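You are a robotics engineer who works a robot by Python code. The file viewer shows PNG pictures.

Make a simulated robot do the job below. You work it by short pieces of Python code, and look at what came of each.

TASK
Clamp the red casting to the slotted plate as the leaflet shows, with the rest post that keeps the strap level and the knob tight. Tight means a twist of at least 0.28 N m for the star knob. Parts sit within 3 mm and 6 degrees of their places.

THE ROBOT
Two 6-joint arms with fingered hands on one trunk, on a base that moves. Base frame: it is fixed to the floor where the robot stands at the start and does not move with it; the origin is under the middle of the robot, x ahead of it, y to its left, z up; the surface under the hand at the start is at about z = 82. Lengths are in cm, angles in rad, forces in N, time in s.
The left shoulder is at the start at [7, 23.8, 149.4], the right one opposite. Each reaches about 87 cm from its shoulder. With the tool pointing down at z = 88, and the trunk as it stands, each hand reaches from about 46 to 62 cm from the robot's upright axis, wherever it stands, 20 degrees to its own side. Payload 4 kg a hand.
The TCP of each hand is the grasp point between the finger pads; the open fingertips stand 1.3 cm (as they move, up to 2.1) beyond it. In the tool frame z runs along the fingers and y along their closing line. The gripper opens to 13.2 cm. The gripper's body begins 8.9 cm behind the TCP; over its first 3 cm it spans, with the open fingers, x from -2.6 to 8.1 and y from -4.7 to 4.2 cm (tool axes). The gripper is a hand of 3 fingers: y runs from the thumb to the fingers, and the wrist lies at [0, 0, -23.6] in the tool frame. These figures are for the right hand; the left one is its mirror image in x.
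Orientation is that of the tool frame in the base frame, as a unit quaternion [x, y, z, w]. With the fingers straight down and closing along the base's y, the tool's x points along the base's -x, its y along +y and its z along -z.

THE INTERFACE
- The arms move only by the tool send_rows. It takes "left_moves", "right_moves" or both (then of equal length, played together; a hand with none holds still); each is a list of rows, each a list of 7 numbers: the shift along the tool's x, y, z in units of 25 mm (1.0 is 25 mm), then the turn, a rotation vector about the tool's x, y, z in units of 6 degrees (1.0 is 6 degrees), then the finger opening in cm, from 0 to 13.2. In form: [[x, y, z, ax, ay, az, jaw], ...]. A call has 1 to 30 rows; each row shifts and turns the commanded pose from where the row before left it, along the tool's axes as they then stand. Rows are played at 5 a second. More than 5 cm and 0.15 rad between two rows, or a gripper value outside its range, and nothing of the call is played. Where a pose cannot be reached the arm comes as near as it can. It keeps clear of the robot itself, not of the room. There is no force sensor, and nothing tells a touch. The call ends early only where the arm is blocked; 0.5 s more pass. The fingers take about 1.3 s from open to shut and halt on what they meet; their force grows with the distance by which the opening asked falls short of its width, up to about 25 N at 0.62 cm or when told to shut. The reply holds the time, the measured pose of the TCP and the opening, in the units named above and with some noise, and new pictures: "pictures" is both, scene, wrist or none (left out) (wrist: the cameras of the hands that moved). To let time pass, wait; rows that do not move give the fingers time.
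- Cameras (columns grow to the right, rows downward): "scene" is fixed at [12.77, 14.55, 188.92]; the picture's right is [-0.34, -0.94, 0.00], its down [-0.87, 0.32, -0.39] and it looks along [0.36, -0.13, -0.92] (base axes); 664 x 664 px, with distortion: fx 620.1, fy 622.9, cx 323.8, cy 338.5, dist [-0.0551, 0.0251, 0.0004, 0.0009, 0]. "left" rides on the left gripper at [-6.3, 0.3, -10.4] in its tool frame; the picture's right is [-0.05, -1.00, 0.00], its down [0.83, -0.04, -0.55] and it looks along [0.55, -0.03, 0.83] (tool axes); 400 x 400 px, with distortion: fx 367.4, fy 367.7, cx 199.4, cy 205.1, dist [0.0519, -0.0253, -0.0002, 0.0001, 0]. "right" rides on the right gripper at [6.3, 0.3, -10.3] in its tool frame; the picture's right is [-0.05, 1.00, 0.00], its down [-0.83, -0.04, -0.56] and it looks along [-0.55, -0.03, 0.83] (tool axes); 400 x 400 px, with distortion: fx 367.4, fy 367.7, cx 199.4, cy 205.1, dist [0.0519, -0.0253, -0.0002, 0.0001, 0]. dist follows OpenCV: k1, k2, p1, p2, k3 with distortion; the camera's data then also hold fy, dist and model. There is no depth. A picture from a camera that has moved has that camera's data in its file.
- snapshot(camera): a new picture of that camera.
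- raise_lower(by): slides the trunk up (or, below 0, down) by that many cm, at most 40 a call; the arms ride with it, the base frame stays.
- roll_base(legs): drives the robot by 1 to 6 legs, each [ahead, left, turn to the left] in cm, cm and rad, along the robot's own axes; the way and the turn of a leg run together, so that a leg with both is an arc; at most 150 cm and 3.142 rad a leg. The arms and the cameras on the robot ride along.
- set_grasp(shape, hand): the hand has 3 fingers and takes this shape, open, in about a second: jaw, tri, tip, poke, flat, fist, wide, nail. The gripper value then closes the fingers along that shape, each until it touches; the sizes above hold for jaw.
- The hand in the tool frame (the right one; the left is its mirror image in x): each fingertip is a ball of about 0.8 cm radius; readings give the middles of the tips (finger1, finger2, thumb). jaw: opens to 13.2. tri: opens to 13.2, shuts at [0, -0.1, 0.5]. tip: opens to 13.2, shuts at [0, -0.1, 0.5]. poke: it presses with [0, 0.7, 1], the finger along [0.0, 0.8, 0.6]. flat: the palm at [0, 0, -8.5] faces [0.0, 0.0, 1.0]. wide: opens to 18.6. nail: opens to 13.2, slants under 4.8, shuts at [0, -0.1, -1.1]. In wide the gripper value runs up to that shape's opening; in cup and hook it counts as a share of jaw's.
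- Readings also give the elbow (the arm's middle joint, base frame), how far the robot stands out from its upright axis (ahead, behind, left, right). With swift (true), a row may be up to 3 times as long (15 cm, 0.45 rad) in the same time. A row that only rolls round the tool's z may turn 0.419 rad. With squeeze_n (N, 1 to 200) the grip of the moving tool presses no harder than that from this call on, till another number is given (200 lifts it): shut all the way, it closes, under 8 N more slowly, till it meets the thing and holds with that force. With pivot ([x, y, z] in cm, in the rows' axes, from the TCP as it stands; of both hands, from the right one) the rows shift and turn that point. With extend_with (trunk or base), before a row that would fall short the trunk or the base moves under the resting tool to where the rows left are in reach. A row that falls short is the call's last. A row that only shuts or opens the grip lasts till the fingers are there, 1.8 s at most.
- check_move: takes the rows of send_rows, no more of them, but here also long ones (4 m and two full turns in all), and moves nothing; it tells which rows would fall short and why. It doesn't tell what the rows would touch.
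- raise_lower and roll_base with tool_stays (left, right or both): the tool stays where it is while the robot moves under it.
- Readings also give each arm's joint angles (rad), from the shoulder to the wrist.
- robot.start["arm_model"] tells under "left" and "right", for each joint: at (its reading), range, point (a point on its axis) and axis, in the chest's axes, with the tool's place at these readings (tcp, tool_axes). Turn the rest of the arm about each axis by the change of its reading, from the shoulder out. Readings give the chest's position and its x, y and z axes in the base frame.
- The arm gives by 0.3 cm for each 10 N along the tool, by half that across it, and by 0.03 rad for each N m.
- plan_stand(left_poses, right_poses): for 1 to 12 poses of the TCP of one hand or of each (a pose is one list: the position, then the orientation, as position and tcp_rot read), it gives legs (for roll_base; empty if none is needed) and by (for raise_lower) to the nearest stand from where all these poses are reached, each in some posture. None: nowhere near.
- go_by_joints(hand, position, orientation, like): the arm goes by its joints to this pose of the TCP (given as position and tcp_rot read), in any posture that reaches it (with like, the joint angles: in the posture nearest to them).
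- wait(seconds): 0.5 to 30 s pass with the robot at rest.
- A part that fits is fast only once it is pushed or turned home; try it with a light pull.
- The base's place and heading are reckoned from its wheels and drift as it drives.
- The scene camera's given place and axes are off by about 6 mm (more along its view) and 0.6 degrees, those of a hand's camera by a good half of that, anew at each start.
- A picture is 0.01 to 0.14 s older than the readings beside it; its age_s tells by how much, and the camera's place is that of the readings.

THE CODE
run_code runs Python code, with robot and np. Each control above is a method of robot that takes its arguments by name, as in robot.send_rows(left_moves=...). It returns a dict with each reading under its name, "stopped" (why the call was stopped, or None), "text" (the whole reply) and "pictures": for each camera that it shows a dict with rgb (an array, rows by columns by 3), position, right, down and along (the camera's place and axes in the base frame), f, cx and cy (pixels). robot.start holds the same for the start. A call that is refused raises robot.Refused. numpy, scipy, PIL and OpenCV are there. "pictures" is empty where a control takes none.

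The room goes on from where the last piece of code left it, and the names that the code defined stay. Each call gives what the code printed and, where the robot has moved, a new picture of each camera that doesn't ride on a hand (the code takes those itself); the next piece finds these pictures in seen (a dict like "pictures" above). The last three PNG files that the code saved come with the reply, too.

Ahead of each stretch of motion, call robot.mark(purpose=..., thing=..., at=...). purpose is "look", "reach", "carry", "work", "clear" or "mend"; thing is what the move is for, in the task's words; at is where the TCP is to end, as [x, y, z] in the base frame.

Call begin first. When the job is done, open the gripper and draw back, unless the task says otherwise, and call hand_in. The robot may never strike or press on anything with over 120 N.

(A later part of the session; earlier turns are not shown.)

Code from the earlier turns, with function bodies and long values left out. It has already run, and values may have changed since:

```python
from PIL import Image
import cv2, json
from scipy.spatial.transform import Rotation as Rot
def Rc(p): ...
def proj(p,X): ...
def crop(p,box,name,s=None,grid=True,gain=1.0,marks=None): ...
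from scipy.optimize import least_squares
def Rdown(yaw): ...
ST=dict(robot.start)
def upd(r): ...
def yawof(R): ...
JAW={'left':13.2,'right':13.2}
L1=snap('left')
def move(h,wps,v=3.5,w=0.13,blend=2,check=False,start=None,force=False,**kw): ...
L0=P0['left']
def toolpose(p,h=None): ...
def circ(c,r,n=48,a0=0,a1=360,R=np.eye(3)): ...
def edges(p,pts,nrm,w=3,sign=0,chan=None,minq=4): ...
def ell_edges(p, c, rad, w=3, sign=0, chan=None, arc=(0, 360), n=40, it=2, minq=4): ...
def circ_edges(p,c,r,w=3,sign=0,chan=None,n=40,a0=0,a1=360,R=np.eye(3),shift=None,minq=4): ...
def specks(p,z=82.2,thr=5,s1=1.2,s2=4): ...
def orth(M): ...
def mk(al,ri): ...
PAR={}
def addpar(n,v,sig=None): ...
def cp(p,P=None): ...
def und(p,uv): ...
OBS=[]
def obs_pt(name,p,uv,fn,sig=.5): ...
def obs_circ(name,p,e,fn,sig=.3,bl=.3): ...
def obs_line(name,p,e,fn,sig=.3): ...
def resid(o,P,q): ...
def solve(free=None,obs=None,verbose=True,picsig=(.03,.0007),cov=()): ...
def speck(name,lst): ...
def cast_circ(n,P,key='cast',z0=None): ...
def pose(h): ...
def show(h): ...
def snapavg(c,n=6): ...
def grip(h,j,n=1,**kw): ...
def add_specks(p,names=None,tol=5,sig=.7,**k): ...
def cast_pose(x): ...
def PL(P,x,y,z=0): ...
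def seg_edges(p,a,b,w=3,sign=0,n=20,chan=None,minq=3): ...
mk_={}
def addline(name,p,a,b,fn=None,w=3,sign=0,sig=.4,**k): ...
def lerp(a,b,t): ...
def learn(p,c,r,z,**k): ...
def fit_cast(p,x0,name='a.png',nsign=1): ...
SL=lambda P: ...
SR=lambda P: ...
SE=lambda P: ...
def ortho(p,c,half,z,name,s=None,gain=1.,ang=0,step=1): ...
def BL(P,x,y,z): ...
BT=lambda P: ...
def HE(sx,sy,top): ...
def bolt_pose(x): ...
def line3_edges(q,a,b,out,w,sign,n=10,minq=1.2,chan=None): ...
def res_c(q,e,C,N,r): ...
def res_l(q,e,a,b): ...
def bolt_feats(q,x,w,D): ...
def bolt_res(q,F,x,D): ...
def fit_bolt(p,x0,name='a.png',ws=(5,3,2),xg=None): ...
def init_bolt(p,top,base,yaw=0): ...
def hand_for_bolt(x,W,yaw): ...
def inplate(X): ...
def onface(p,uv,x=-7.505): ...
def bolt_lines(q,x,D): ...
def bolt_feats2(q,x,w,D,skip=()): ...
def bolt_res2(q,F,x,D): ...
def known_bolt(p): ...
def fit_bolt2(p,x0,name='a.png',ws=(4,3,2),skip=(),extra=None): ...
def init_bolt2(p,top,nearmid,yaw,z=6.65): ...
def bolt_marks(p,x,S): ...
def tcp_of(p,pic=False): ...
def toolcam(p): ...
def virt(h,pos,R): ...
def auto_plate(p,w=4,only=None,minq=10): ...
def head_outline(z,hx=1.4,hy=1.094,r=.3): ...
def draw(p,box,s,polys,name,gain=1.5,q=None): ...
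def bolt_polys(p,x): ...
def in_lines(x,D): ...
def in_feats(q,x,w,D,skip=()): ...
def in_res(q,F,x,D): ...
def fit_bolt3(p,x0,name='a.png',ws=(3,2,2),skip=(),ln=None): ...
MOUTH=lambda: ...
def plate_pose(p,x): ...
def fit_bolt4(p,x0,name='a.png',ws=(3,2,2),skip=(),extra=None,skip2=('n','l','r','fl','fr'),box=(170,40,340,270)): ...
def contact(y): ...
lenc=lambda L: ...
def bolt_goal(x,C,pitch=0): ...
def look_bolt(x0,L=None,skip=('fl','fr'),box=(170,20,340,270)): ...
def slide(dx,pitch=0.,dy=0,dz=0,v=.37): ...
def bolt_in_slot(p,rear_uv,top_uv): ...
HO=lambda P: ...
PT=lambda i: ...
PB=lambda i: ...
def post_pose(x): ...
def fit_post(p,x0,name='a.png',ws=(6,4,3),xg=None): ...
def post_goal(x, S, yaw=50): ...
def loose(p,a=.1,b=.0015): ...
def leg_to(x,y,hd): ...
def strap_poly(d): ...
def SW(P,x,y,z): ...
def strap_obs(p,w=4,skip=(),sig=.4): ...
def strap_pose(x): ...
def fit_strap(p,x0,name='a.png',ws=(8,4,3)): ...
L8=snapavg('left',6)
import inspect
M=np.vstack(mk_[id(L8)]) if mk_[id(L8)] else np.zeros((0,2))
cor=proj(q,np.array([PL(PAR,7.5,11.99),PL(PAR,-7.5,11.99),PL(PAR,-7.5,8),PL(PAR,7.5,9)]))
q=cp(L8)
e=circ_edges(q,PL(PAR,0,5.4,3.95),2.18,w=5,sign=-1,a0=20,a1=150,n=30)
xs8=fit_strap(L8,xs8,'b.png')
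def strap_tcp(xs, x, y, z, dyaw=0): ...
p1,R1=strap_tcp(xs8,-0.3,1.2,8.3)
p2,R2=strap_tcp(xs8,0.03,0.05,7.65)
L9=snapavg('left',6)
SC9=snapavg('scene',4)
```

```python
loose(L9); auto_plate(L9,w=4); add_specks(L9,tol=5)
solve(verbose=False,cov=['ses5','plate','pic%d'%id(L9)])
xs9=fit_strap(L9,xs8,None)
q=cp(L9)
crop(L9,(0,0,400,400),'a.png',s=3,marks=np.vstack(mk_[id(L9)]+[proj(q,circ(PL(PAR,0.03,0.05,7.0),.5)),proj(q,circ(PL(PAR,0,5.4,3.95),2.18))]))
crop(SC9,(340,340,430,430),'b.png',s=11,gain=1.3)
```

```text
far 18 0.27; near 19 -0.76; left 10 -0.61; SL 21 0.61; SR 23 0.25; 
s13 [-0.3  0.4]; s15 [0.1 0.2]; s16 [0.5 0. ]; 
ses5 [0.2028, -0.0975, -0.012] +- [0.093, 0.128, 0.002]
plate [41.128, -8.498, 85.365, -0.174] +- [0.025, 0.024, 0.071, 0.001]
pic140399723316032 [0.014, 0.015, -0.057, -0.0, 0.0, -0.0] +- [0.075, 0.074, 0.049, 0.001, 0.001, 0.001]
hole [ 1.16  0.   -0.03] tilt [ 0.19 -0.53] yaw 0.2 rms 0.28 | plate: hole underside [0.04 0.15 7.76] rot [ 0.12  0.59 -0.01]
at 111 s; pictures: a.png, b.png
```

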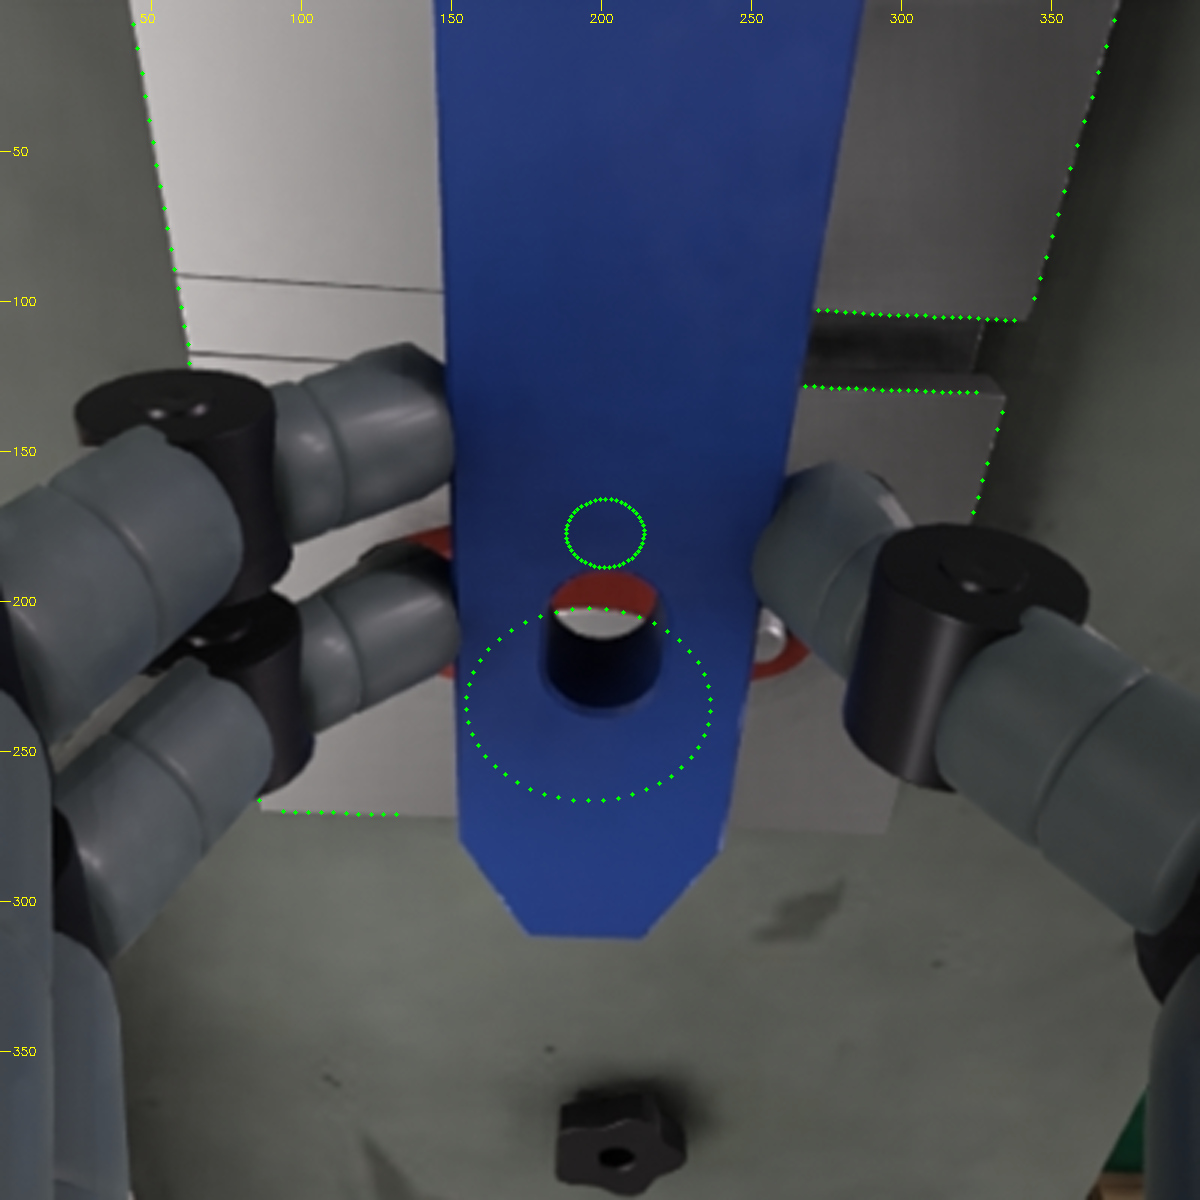

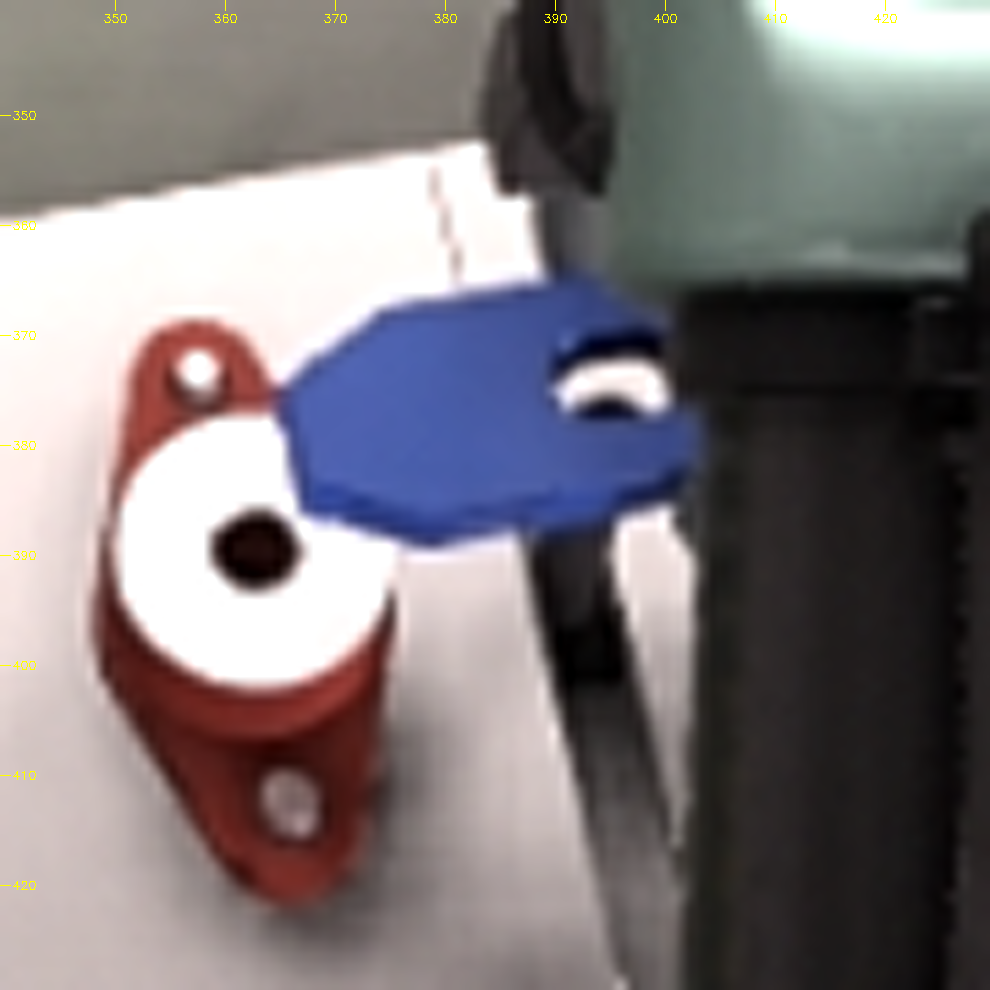

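```python
p1,R1=strap_tcp(xs9,0.03,0.07,7.25); p2,R2=strap_tcp(xs9,0.03,0.05,6.35)
move('left',[(p1,R1,2.8,.4),(p2,R2,2.8,.4)],v=.4,start=tcp_of(L9,True))
L10=snapavg('left',6); SC10=snapavg('scene',4)
loose(L10); auto_plate(L10,w=4); add_specks(L10,tol=5)
solve(free=['pic%d'%id(L10)],obs=[o for o in OBS if o['p'] is L10],verbose=False,cov=['pic%d'%id(L10)])
xs10=fit_strap(L10,xs9,None)
q=cp(L10)
crop(L10,(120,130,280,290),'a.png',s=6,gain=1.5,marks=proj(q,circ(PL(PAR,0.03,0.05,7.0),.5))[::3])
crop(SC10,(340,340,430,430),'b.png',s=11,gain=1.3)
```

```text
left [40.96 -9.54 93.23] yaw -99.8 z-axis [0.001, -0.002, -1.0] read [41.05, -8.91, 93.01] grip 3.08 q [-0.021, -0.12, 0.0, 1.789, -0.12, -1.759, 0.253] t 112.4
far 17 1.09; near 21 -2.48; left 9 -1.70; SL 22 -0.07; SR 25 -0.34; 
s13 [0.  1.7]; s15 [-0.1  1.4]; s16 [0.9 1.4]; 
pic140399721842368 [0.048, 0.056, -0.211, 0.0, 0.0, 0.0] +- [0.029, 0.025, 0.02, 0.001, 0.001, 0.001]
hole [ 1.15  0.07 -0.  ] tilt [ 0.91 -0.51] yaw 0.2 rms 0.33 | plate: hole underside [0.1  0.15 6.14] rot [ 0.82  0.62 -0.01]
at 112 s; pictures: scene, a.png, b.png
```

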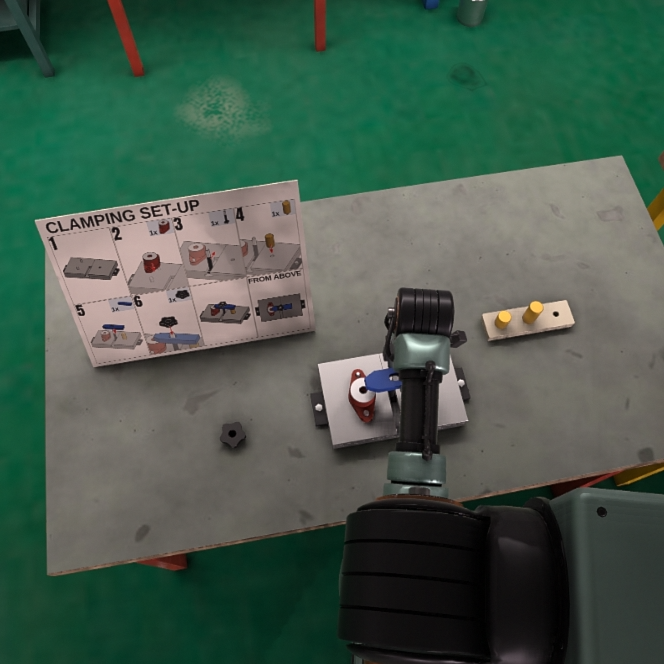

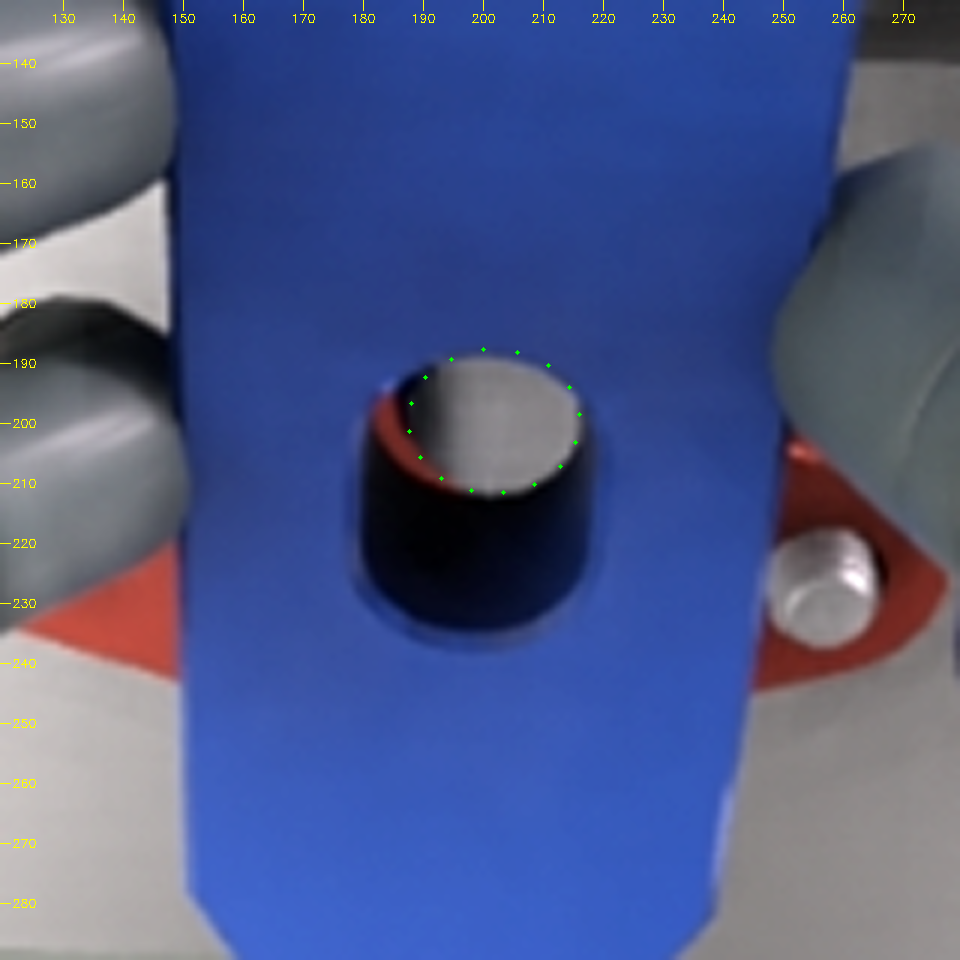

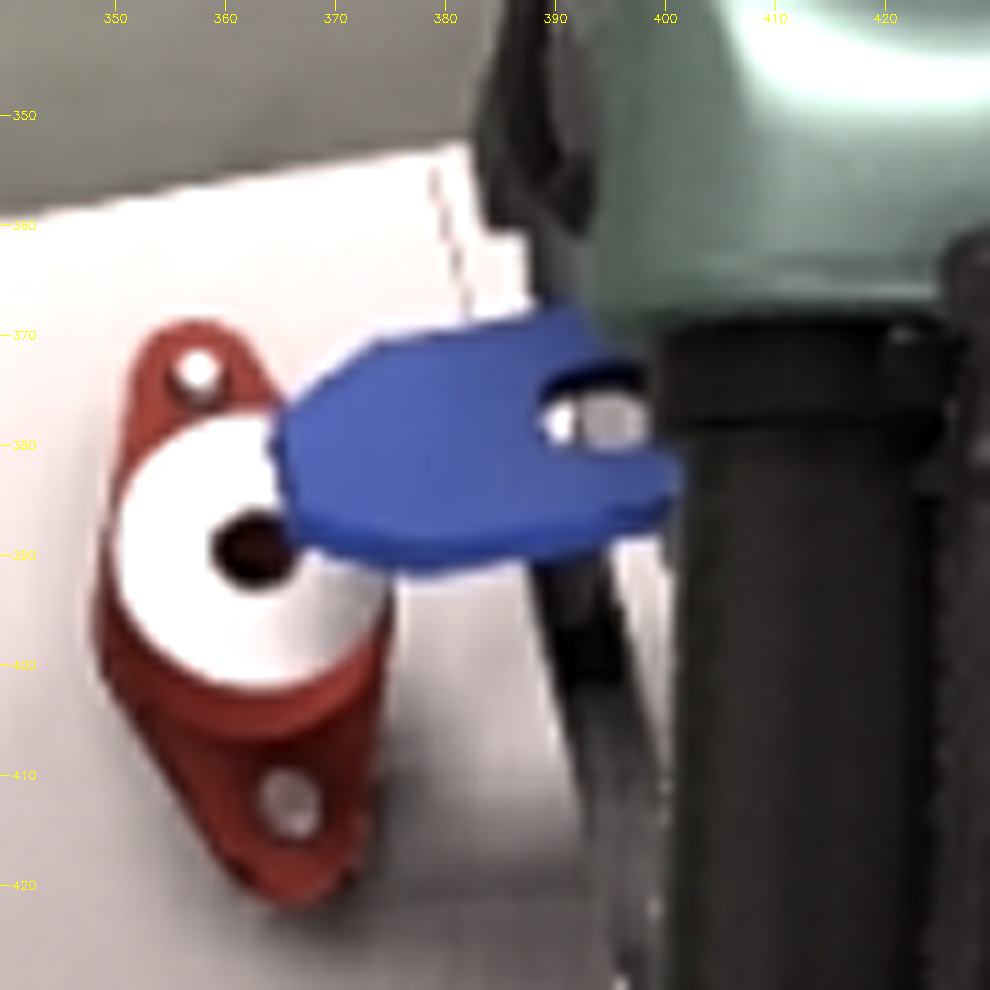

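```python
xs=np.r_[1.15,0.04,-0.02,0,0,xs10[5]]
p2,R2=strap_tcp(xs,0.0,0.0,3.95)
move('left',[(p2,R2,2.8,.55)],v=.55,start=tcp_of(L10,True))
L11=snapavg('left',6); SC11=snapavg('scene',4)
def reg(p,w=4,only=None):
    loose(p); auto_plate(p,w=w,only=only); add_specks(p,tol=5)
    solve(free=['pic%d'%id(p)],obs=[o for o in OBS if o['p'] is p],verbose=False,cov=['pic%d'%id(p)])
reg(L11)
xs11=fit_strap(L11,xs10,'a.png')
crop(SC11,(340,340,430,430),'b.png',s=11,gain=1.3)
```

```text
left [40.82 -9.67 91.01] yaw -99.8 z-axis [0.002, -0.0, -1.0] read [40.81, -9.08, 90.95] grip 3.04 q [-0.026, -0.119, 0.0, 1.724, -0.12, -1.693, 0.262] t 114.1
far 19 0.05; near 23 -1.99; SL 16 1.57; SR 27 1.18; 
s15 [0.3 0.2]; s16 [1.1 0. ]; 
pic140399723325568 [0.067, 0.096, -0.104, 0.0, -0.0, 0.0] +- [0.029, 0.023, 0.019, 0.001, 0.001, 0.001]
hole [ 1.14  0.04 -0.04] tilt [0.06 0.25] yaw 0.1 rms 0.32 | plate: hole underside [-0.01  0.04  4.08] rot [-0.06 -0.28  0.12]
at 114 s; pictures: scene, a.png, b.png
```

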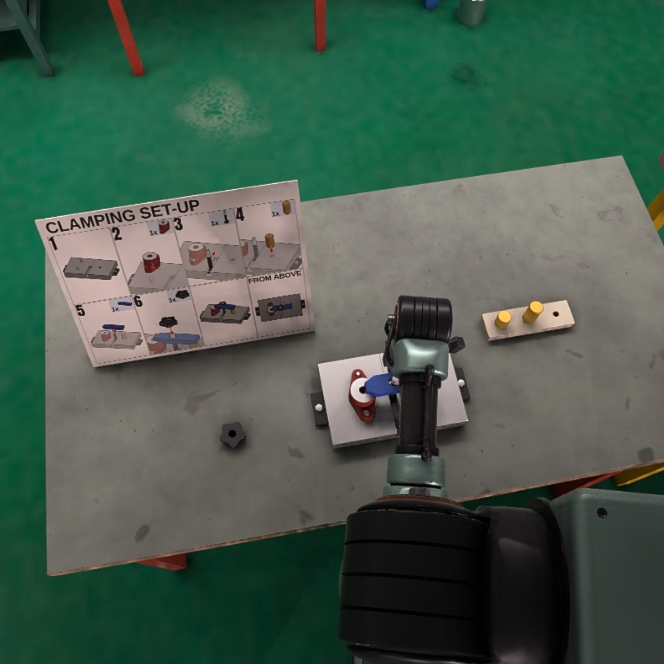

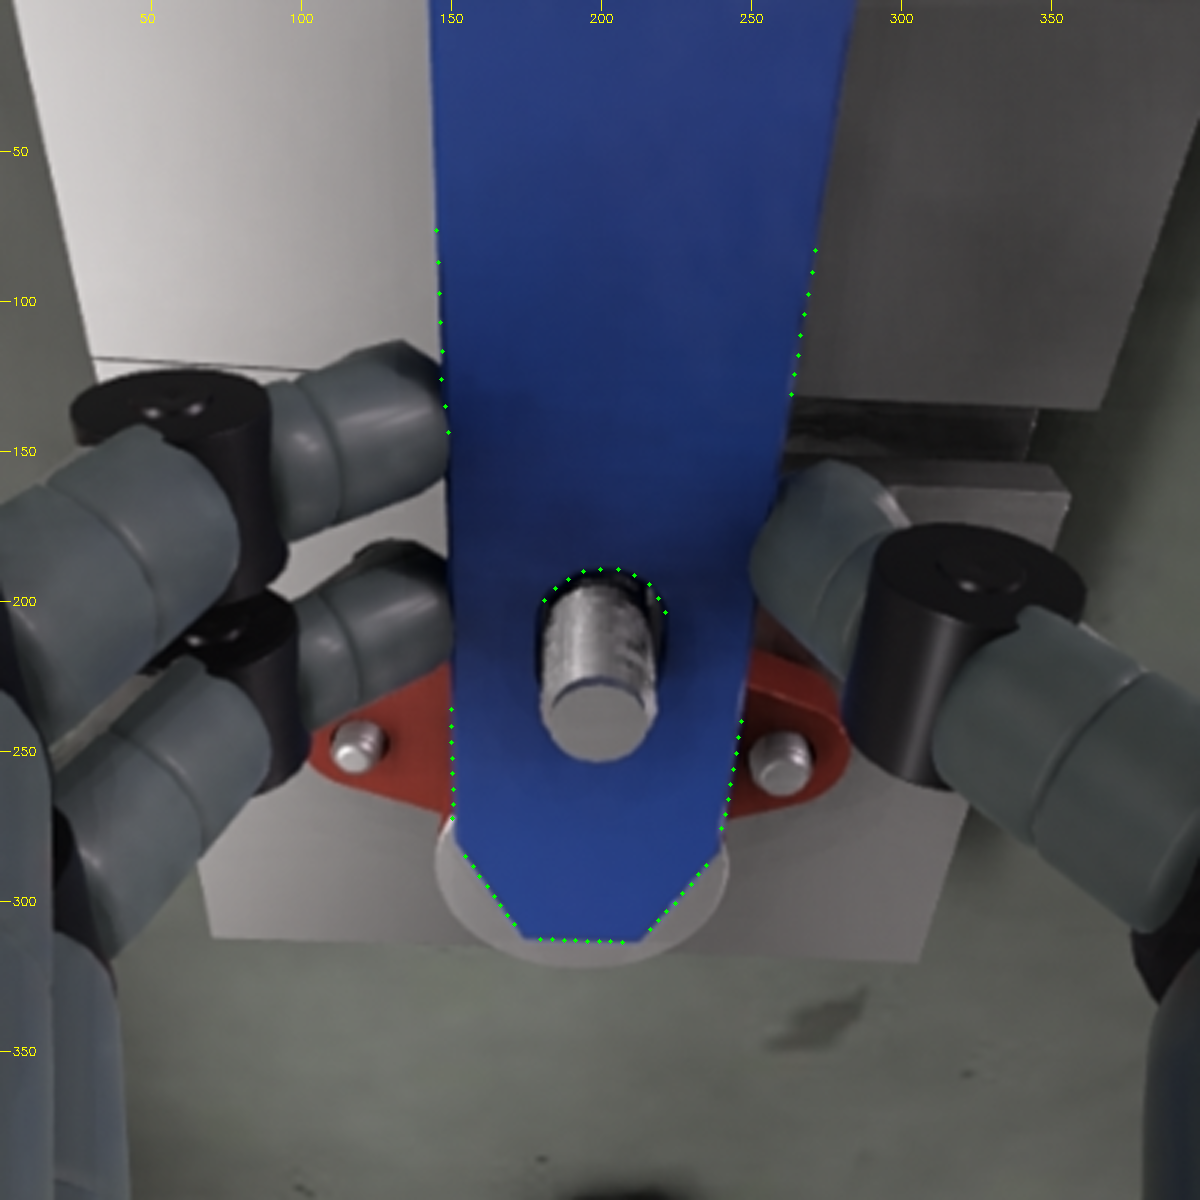

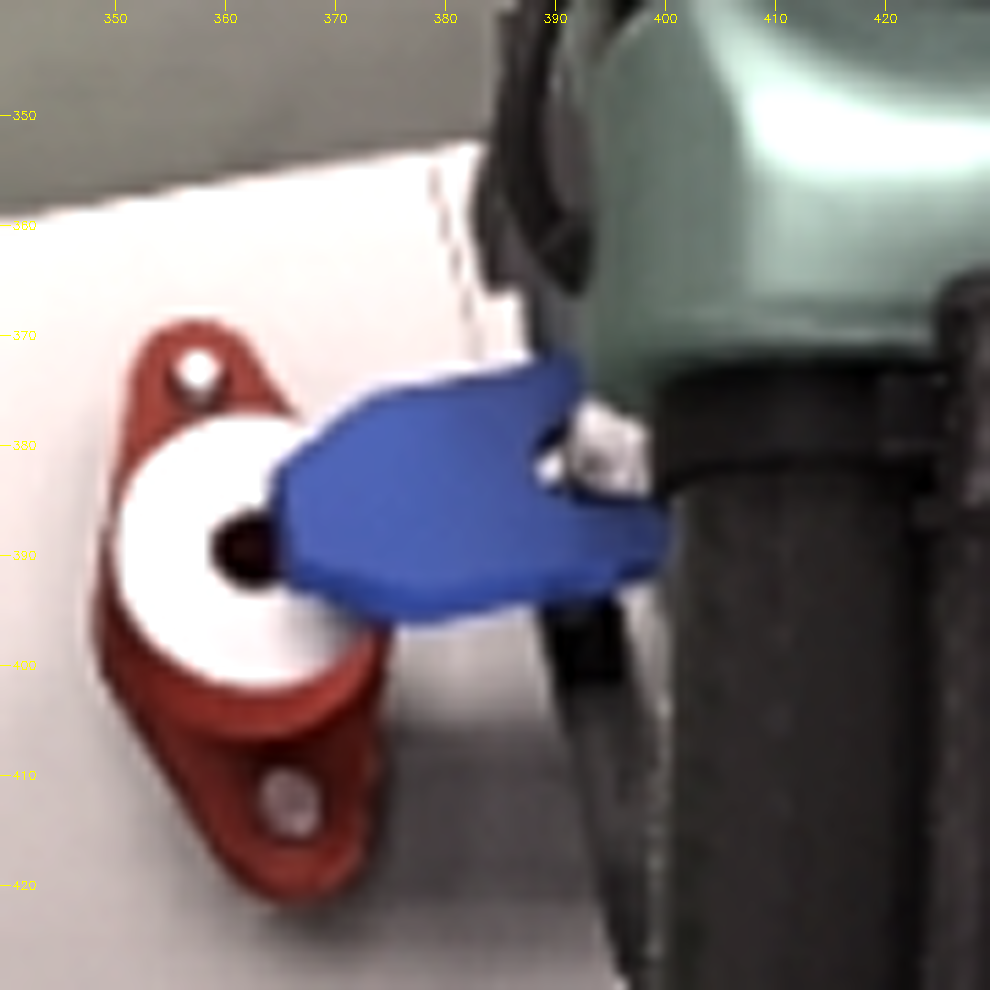

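```python
for n,p in [('L0',L0),('L1',L1),('L9',L9),('L10',L10),('SC11',SC11)]:
    q=cp(p); u=proj(q,np.array([44.8,20.5,83.5])); print(n,u,np.round(q['position'],1),np.linalg.norm(q['position']-[44.8,20.5,83.5]))
def tile(ps,X,half,name,s=8,gain=2.0,marks=None):
    ims=[]
    for i,p in enumerate(ps):
        q=cp(p);u=proj(q,X).round().astype(int);h=half[i] if hasattr(half,'__len__') else half
        H,W=p['rgb'].shape[:2]
        x0=int(np.clip(u[0]-h,0,W-2*h));y0=int(np.clip(u[1]-h,0,H-2*h))
        im=crop(p,(x0,y0,x0+2*h,y0+2*h),'t.png',s=max(1,600//(2*h)),gain=gain,marks=None if marks is None else marks(q))
        ims.append(cv2.resize(im,(600,600)))
    while len(ims)%2: ims.append(np.zeros_like(ims[0]))
    Image.fromarray(np.vstack([np.hstack(ims[i:i+2]) for i in range(0,len(ims),2)])).save(name)
    import os; os.remove('t.png')
tile([L0,L1,L9,SC11],np.array([44.8,20.5,83.5]),[30,30,30,20],'a.png',gain=2.2)
```

```text
L0 [142.22 163.63] [ 64.8  14.9 121.3] 43.1512067618992
L1 [216.87 131.58] [ 59.3  16.4 119.6] 39.09799604074776
L9 [198.46 384.2 ] [ 40.4 -15.4 104.7] 41.97435920938768
L10 [198.7  400.26] [ 40.4 -15.4 103.2] 41.185478072573225
SC11 [229.69 430.16] [ 13.2  14.5 189.9] 111.21110272390382
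at 114 s; pictures: a.png
```

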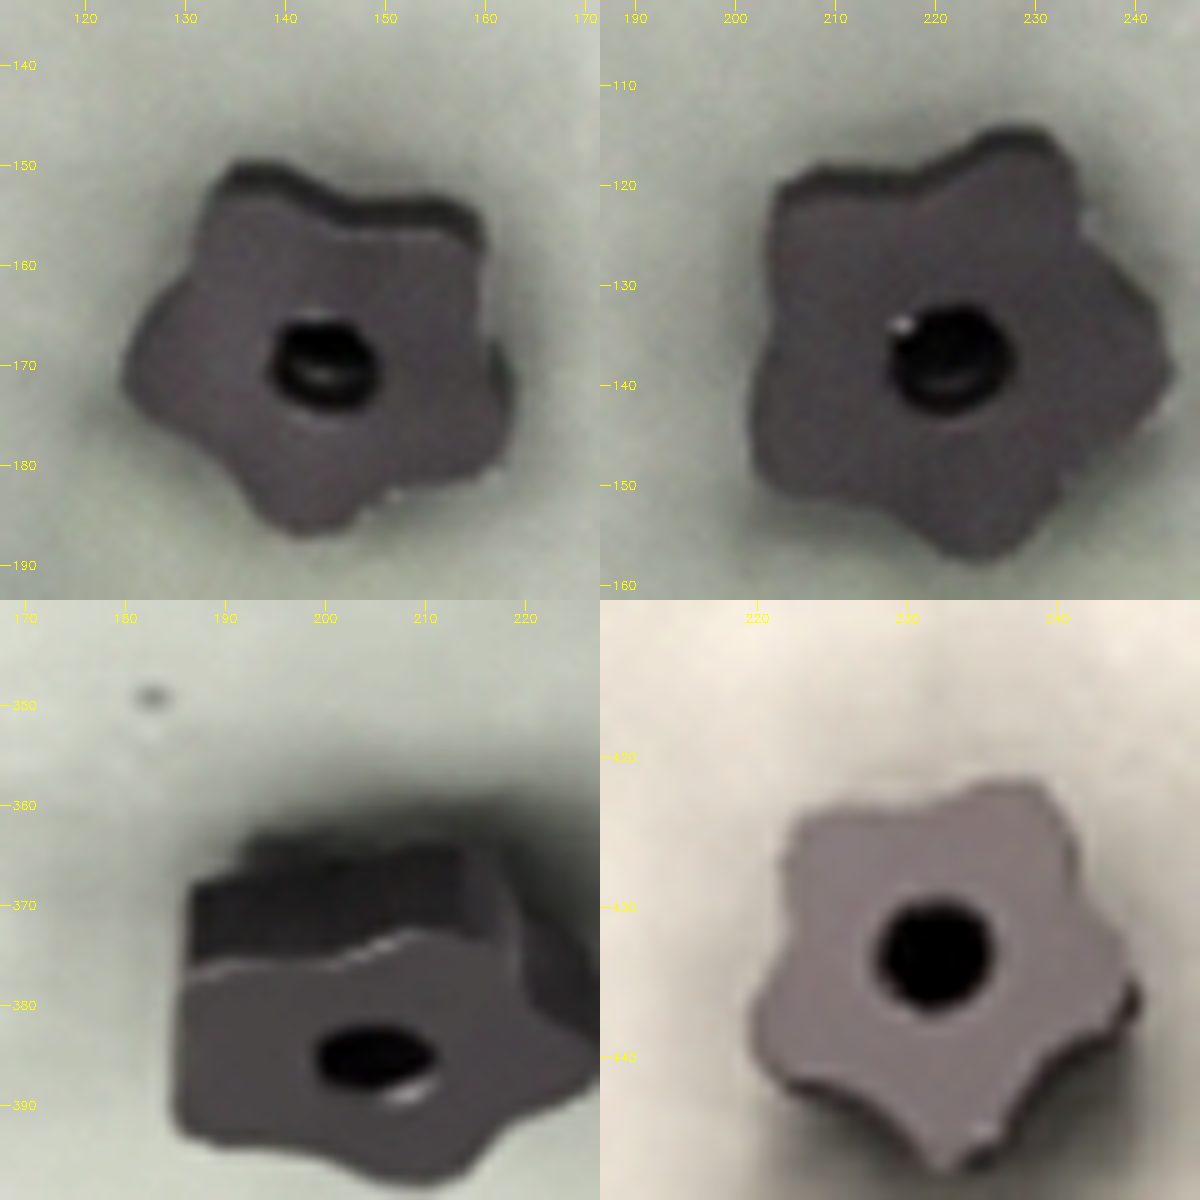

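```python
V=[(L0,(144.0,170.0)),(L1,(221.5,137.4)),(L9,(205,385.2)),(SC11,(231.8,433.2))]
def tri2(V,x0):
    qs=[cp(p) for p,u in V]
    s=least_squares(lambda X:np.concatenate([(proj(q,X)-u)*(.4 if p['cam']=='scene' else 1) for q,(p,u) in zip(qs,V)]),x0);return s.x,s.fun
K,f=tri2(V,[44.8,20.5,84]);print(K,f.round(2),K[2]-PAR['ztab'])
K,f=tri2(V[:3],[44.8,20.5,84]);print(K,f.round(2),K[2]-PAR['ztab'])
```

```text
[44.12 20.28 83.77] [ 0.12  0.08 -0.14  0.11 -0.1  -0.07  0.01 -0.11] [1.5]
[44.12 20.27 83.78] [ 0.13  0.08 -0.13  0.11 -0.11 -0.06] [1.5]
(p, c, half, z, name, s=None, gain=1.0, ang=0, step=1)
at 114 s; pictures: none, as the robot has not moved
```

```python
K=np.array([44.12,20.275,83.775])
def polar(p,C,R=np.eye(3),r0=1.2,r1=2.8,n=90):
    q=cp(p) if 'R' not in p or p.get('raw',True) else p
    g=p['rgb'].astype(np.float32).mean(2)
    out=[]
    for a in np.arange(n)*2*np.pi/n:
        rs=np.linspace(r0,r1,81);P=C+rs[:,None]*(R@[np.cos(a),np.sin(a),0]);u=proj(q,P).astype(np.float32)
        v=cv2.remap(g,u[:,0][None],u[:,1][None],cv2.INTER_CUBIC)[0]
        d=np.convolve(np.gradient(v),np.ones(7)/7,'same');out.append(rs[np.argmax(d[4:-4])+4])
    return np.arange(n)*360/n,np.array(out)
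for p in (L0,L1,SC11):
    a,r=polar(p,K);print(np.round(r,2).tolist())
ims=[]
for p in (L0,L1):
    ortho(cp(p),K[:2],3.2,K[2],'a.png' if p is L0 else 'b.png',gain=2.2)
```

```text
[2.34, 2.46, 2.54, 2.62, 2.66, 2.68, 2.58, 2.52, 2.42, 2.3, 2.22, 2.1, 1.98, 1.94, 1.94, 1.96, 2.02, 2.08, 2.12, 2.16, 2.2, 2.24, 2.28, 2.36, 2.4, 2.42, 2.36, 2.3, 2.24, 2.16, 2.04, 2.0, 1.92, 1.9, 1.9, 1.92, 1.96, 2.04, 2.16, 2.26, 2.3, 2.36, 2.4, 2.38, 2.34, 2.32, 2.26, 2.0, 1.94, 1.94, 1.78, 1.78, 1.82, 1.84, 1.98, 2.04, 2.1, 2.24, 2.24, 2.26, 2.28, 2.32, 2.28, 2.26, 2.24, 2.22, 2.22, 2.22, 2.12, 2.1, 2.06, 1.82, 1.86, 1.9, 1.98, 2.06, 2.16, 2.46, 2.54, 2.64, 2.72, 2.66, 2.62, 2.56, 2.38, 2.3, 2.24, 2.18, 2.22, 2.26]
[2.24, 2.34, 2.44, 2.52, 2.54, 2.6, 2.54, 2.44, 2.36, 2.28, 2.12, 2.08, 1.98, 1.92, 1.9, 1.9, 1.96, 1.98, 2.08, 2.1, 2.14, 2.18, 2.24, 2.28, 2.36, 2.4, 2.36, 2.34, 2.26, 2.1, 2.64, 2.58, 1.94, 1.88, 1.84, 1.88, 1.94, 2.0, 2.08, 2.22, 2.3, 2.36, 2.4, 2.4, 2.36, 2.28, 2.22, 2.14, 2.08, 2.06, 2.44, 2.52, 2.42, 2.48, 2.6, 2.64, 2.14, 2.16, 2.28, 2.28, 2.34, 2.38, 2.3, 2.28, 2.24, 2.22, 2.22, 2.1, 2.04, 2.0, 2.0, 1.94, 1.92, 1.88, 1.96, 2.2, 2.32, 2.46, 2.52, 2.6, 2.6, 2.56, 2.5, 2.46, 2.28, 2.22, 2.16, 2.1, 2.12, 2.18]
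[1.84, 1.92, 1.96, 2.08, 2.18, 2.24, 2.3, 2.34, 2.3, 2.18, 2.2, 2.06, 2.0, 1.96, 1.86, 1.78, 1.78, 1.78, 1.84, 1.96, 2.0, 2.16, 2.24, 2.3, 2.38, 2.42, 2.42, 2.38, 2.38, 2.36, 2.28, 2.22, 2.24, 2.18, 2.58, 2.5, 2.54, 2.52, 2.72, 2.64, 2.72, 2.04, 2.72, 2.7, 2.72, 2.68, 2.64, 2.42, 2.34, 2.28, 2.26, 2.2, 2.22, 2.26, 2.72, 2.72, 2.6, 2.5, 2.54, 2.54, 2.48, 2.44, 2.28, 2.26, 2.2, 2.06, 1.98, 1.9, 1.86, 1.88, 1.94, 2.0, 2.06, 2.12, 2.18, 2.2, 2.24, 2.28, 2.32, 2.26, 2.2, 2.14, 2.1, 2.04, 1.9, 1.86, 1.82, 1.76, 1.78, 1.78]
at 114 s; pictures: a.png, b.png
```

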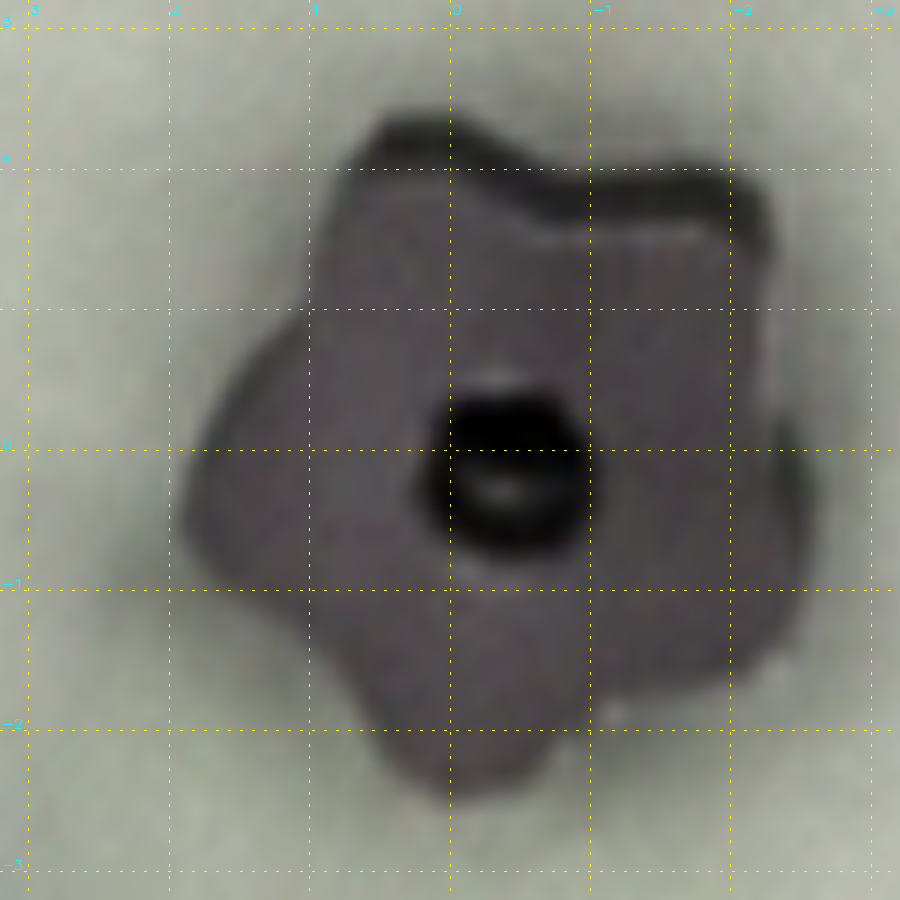

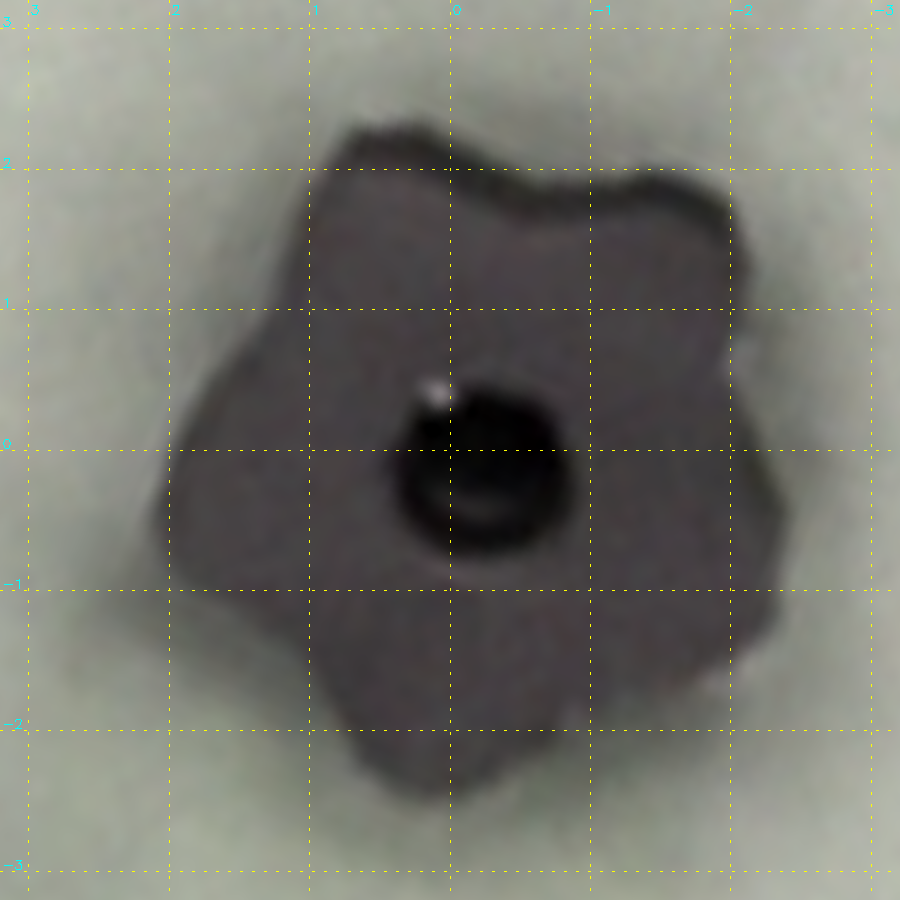

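```python
print(ST['left_fingertips'],ST['left_position'])
for j in (2.8,3.4,4.5,5.5,6.5):
    r=robot.check_move(left_moves=[[0,0,0,0,0,0,j]]); print(j,r['text'][:600])
```

```text
[[-1.24, 2.4, 0.45], [1.18, 2.45, 0.47], [-0.04, -2.3, 0.34]] [40.81, -9.08, 90.95]
2.8 every row is in reach
left fingertips at the last pose, as now bent (base frame): [[43.1, -10.7, 90.3], [43.4, -8.3, 90.3], [38.6, -8.7, 90.4]]
3.4 every row is in reach
left fingertips at the last pose, as now bent (base frame): [[43.1, -10.7, 90.3], [43.4, -8.3, 90.3], [38.6, -8.7, 90.4]]
4.5 every row is in reach
left fingertips at the last pose, as now bent (base frame): [[43.1, -10.7, 90.3], [43.4, -8.3, 90.3], [38.6, -8.7, 90.4]]
5.5 every row is in reach
left fingertips at the last pose, as now bent (base frame): [[43.1, -10.7, 90.3], [43.4, -8.3, 90.3], [38.6, -8.7, 90.4]]
6.5 every row is in reach
left fingertips at the last pose, as now bent (base frame): [[43.1, -10.7, 90.3], [43.4, -8.3, 90.3], [38.6, -8.7, 90.4]]
at 114 s; pictures: scene
```

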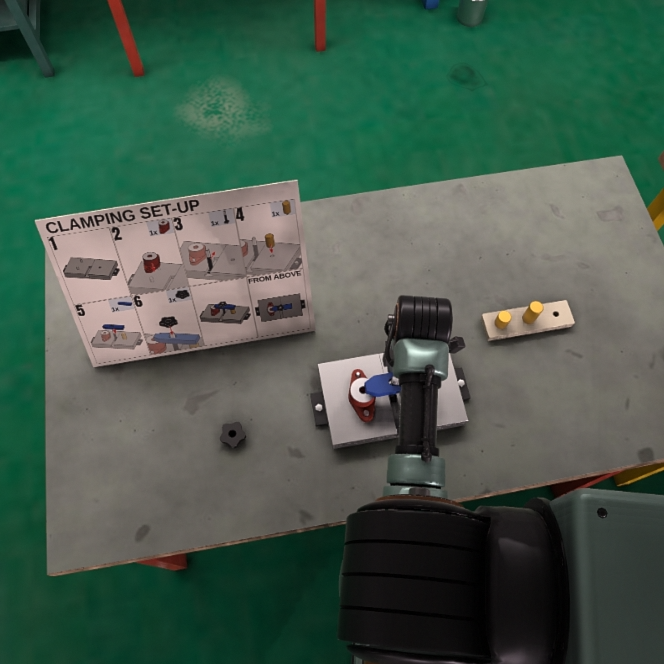

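```python
print(ST['right_fingertips'],ST['right_grip_width'])
t0,R0=tcp_of(L11,True)
for yaw in (-63,9):
    W=[(t0+[0,0,4.5],R0,5.5),((42,2,95),Rdown((yaw-100)/2),6.2),((44.1,17,90),Rdown(yaw-5),6.2),(K+[0,0,3],Rdown(yaw),6.2),(K,Rdown(yaw),6.2)]
    move('left',W,v=3.5,w=.14,start=(t0,R0),check=True)
print({k:v for k,v in ST.items() if 'chest' in k or 'base' in k})
print([ (j['at'],j['range']) for j in robot.start['arm_model']['left']['joints']] if 'joints' in robot.start['arm_model']['left'] else robot.start['arm_model']['left'])
```

```text
[[1.17, 3.72, 0.49], [-1.12, 3.85, 0.58], [0.03, -3.95, 0.41]] 5.94
NOT MOVED 14 every row is in reach
left fingertips at the last pose, as now bent (base frame): [[46.4, 20.8, 83.2], [45.3, 22.9, 83.2], [41.7, 19.7, 83.3]]
NOT MOVED 19 every row is in reach
left fingertips at the last pose, as now bent (base frame): [[44.5, 23.3, 83.1], [42.2, 22.9, 83.1], [44.1, 18.5, 83.2]]
{'chest position': [-4.73, -10.1, 145.47], 'chest axes': [[0.9053, -0.4248, -0.0014], [0.4248, 0.9053, 0.0008], [0.001, -0.0013, 1.0]]}
{'at': [0.63862, -0.20473, 0.0, 1.31127, -0.17698, -1.9525, 1.62717], 'range': [[-1.15192, 2.96706], [-0.40143, 2.56563], [0.0, 0.0], [0.03491, 2.51327], [-2.86234, 2.86234], [-2.00713, 2.00713], [-3.00197, 3.00197]], 'point': [[6.54, 16.87, 0.06], [6.54, 23.85, 0.05], [12.18, 21.89, -7.49], [27.72, 17.31, -23.3], [38.14, 16.2, -22.21], [57.97, 15.09, -14.12], [58.0, 15.08, -19.62]], 'axis': [[0.0, -1.0, 0.0005], [0.8011, 0.0003, 0.5986], [0.0, 0.0, 0.0], [-0.1217, -0.979, 0.1634], [-0.9246, 0.052, -0.3773], [-0.0563, -0.9984, 0.0003], [-0.0051, 0.0006, 1.0]], 'slides': [False, False, False, False, False, False, False], 'tcp': [58.09, 15.07, -37.76], 'tool_axes': [[-1.0, -0.0001, -0.0051], [-0.0001, 1.0, -0.0006], [0.0051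, -0.0006, -1.0]]}
at 114 s; pictures: scene
```

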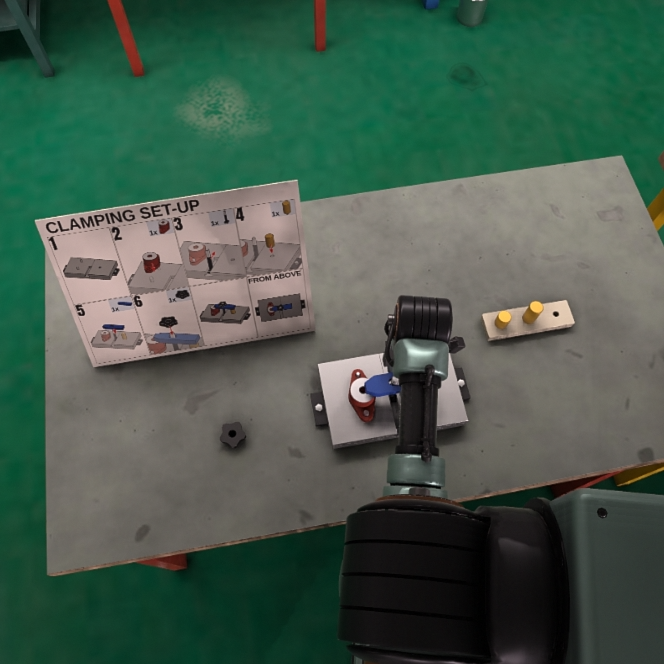

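```python
r=upd(robot.send_rows(left_moves=[[0,0,0.13/2.5,0,0,0,2.8]]))
robot.mark(purpose='clear',thing='strap',at=[float(v) for v in t0+[0,0,4.5]])
r=upd(robot.send_rows(left_moves=[[0,0,0,0,0,0,4.8]])); JAW['left']=4.8
L12=snapavg('left',4)
robot.mark(purpose='reach',thing='star knob',at=[float(v) for v in K])
t0,R0=pose('left')
W=[(t0+[0,0,4.8],R0,5.6,2.2),((41.8,2,95.3),Rdown(-85),6.3),((43.8,17.5,90),Rdown(-65),6.3),(K+[0,0,3],Rdown(-63),6.3,2.0)]
move('left',W,v=3.5,w=.14,start=(t0,R0))
L13=snapavg('left',6); SC13=snapavg('scene',6)
crop(L13,(0,0,400,400),'a.png',s=3,gain=1.3)
crop(SC13,(330,330,460,460),'b.png',s=8,gain=1.1)
crop(L12,(0,0,400,400),'c.png',s=2)
```

```text
left [44.16 20.26 86.92] yaw -62.9 z-axis [-0.003, 0.002, -1.0] read [43.96, 20.92, 86.75] grip 6.25 q [-0.349, 0.787, 0.0, 1.578, 0.784, -1.227, 0.927] t 119.6
at 120 s; pictures: scene, a.png, b.png, c.png
```

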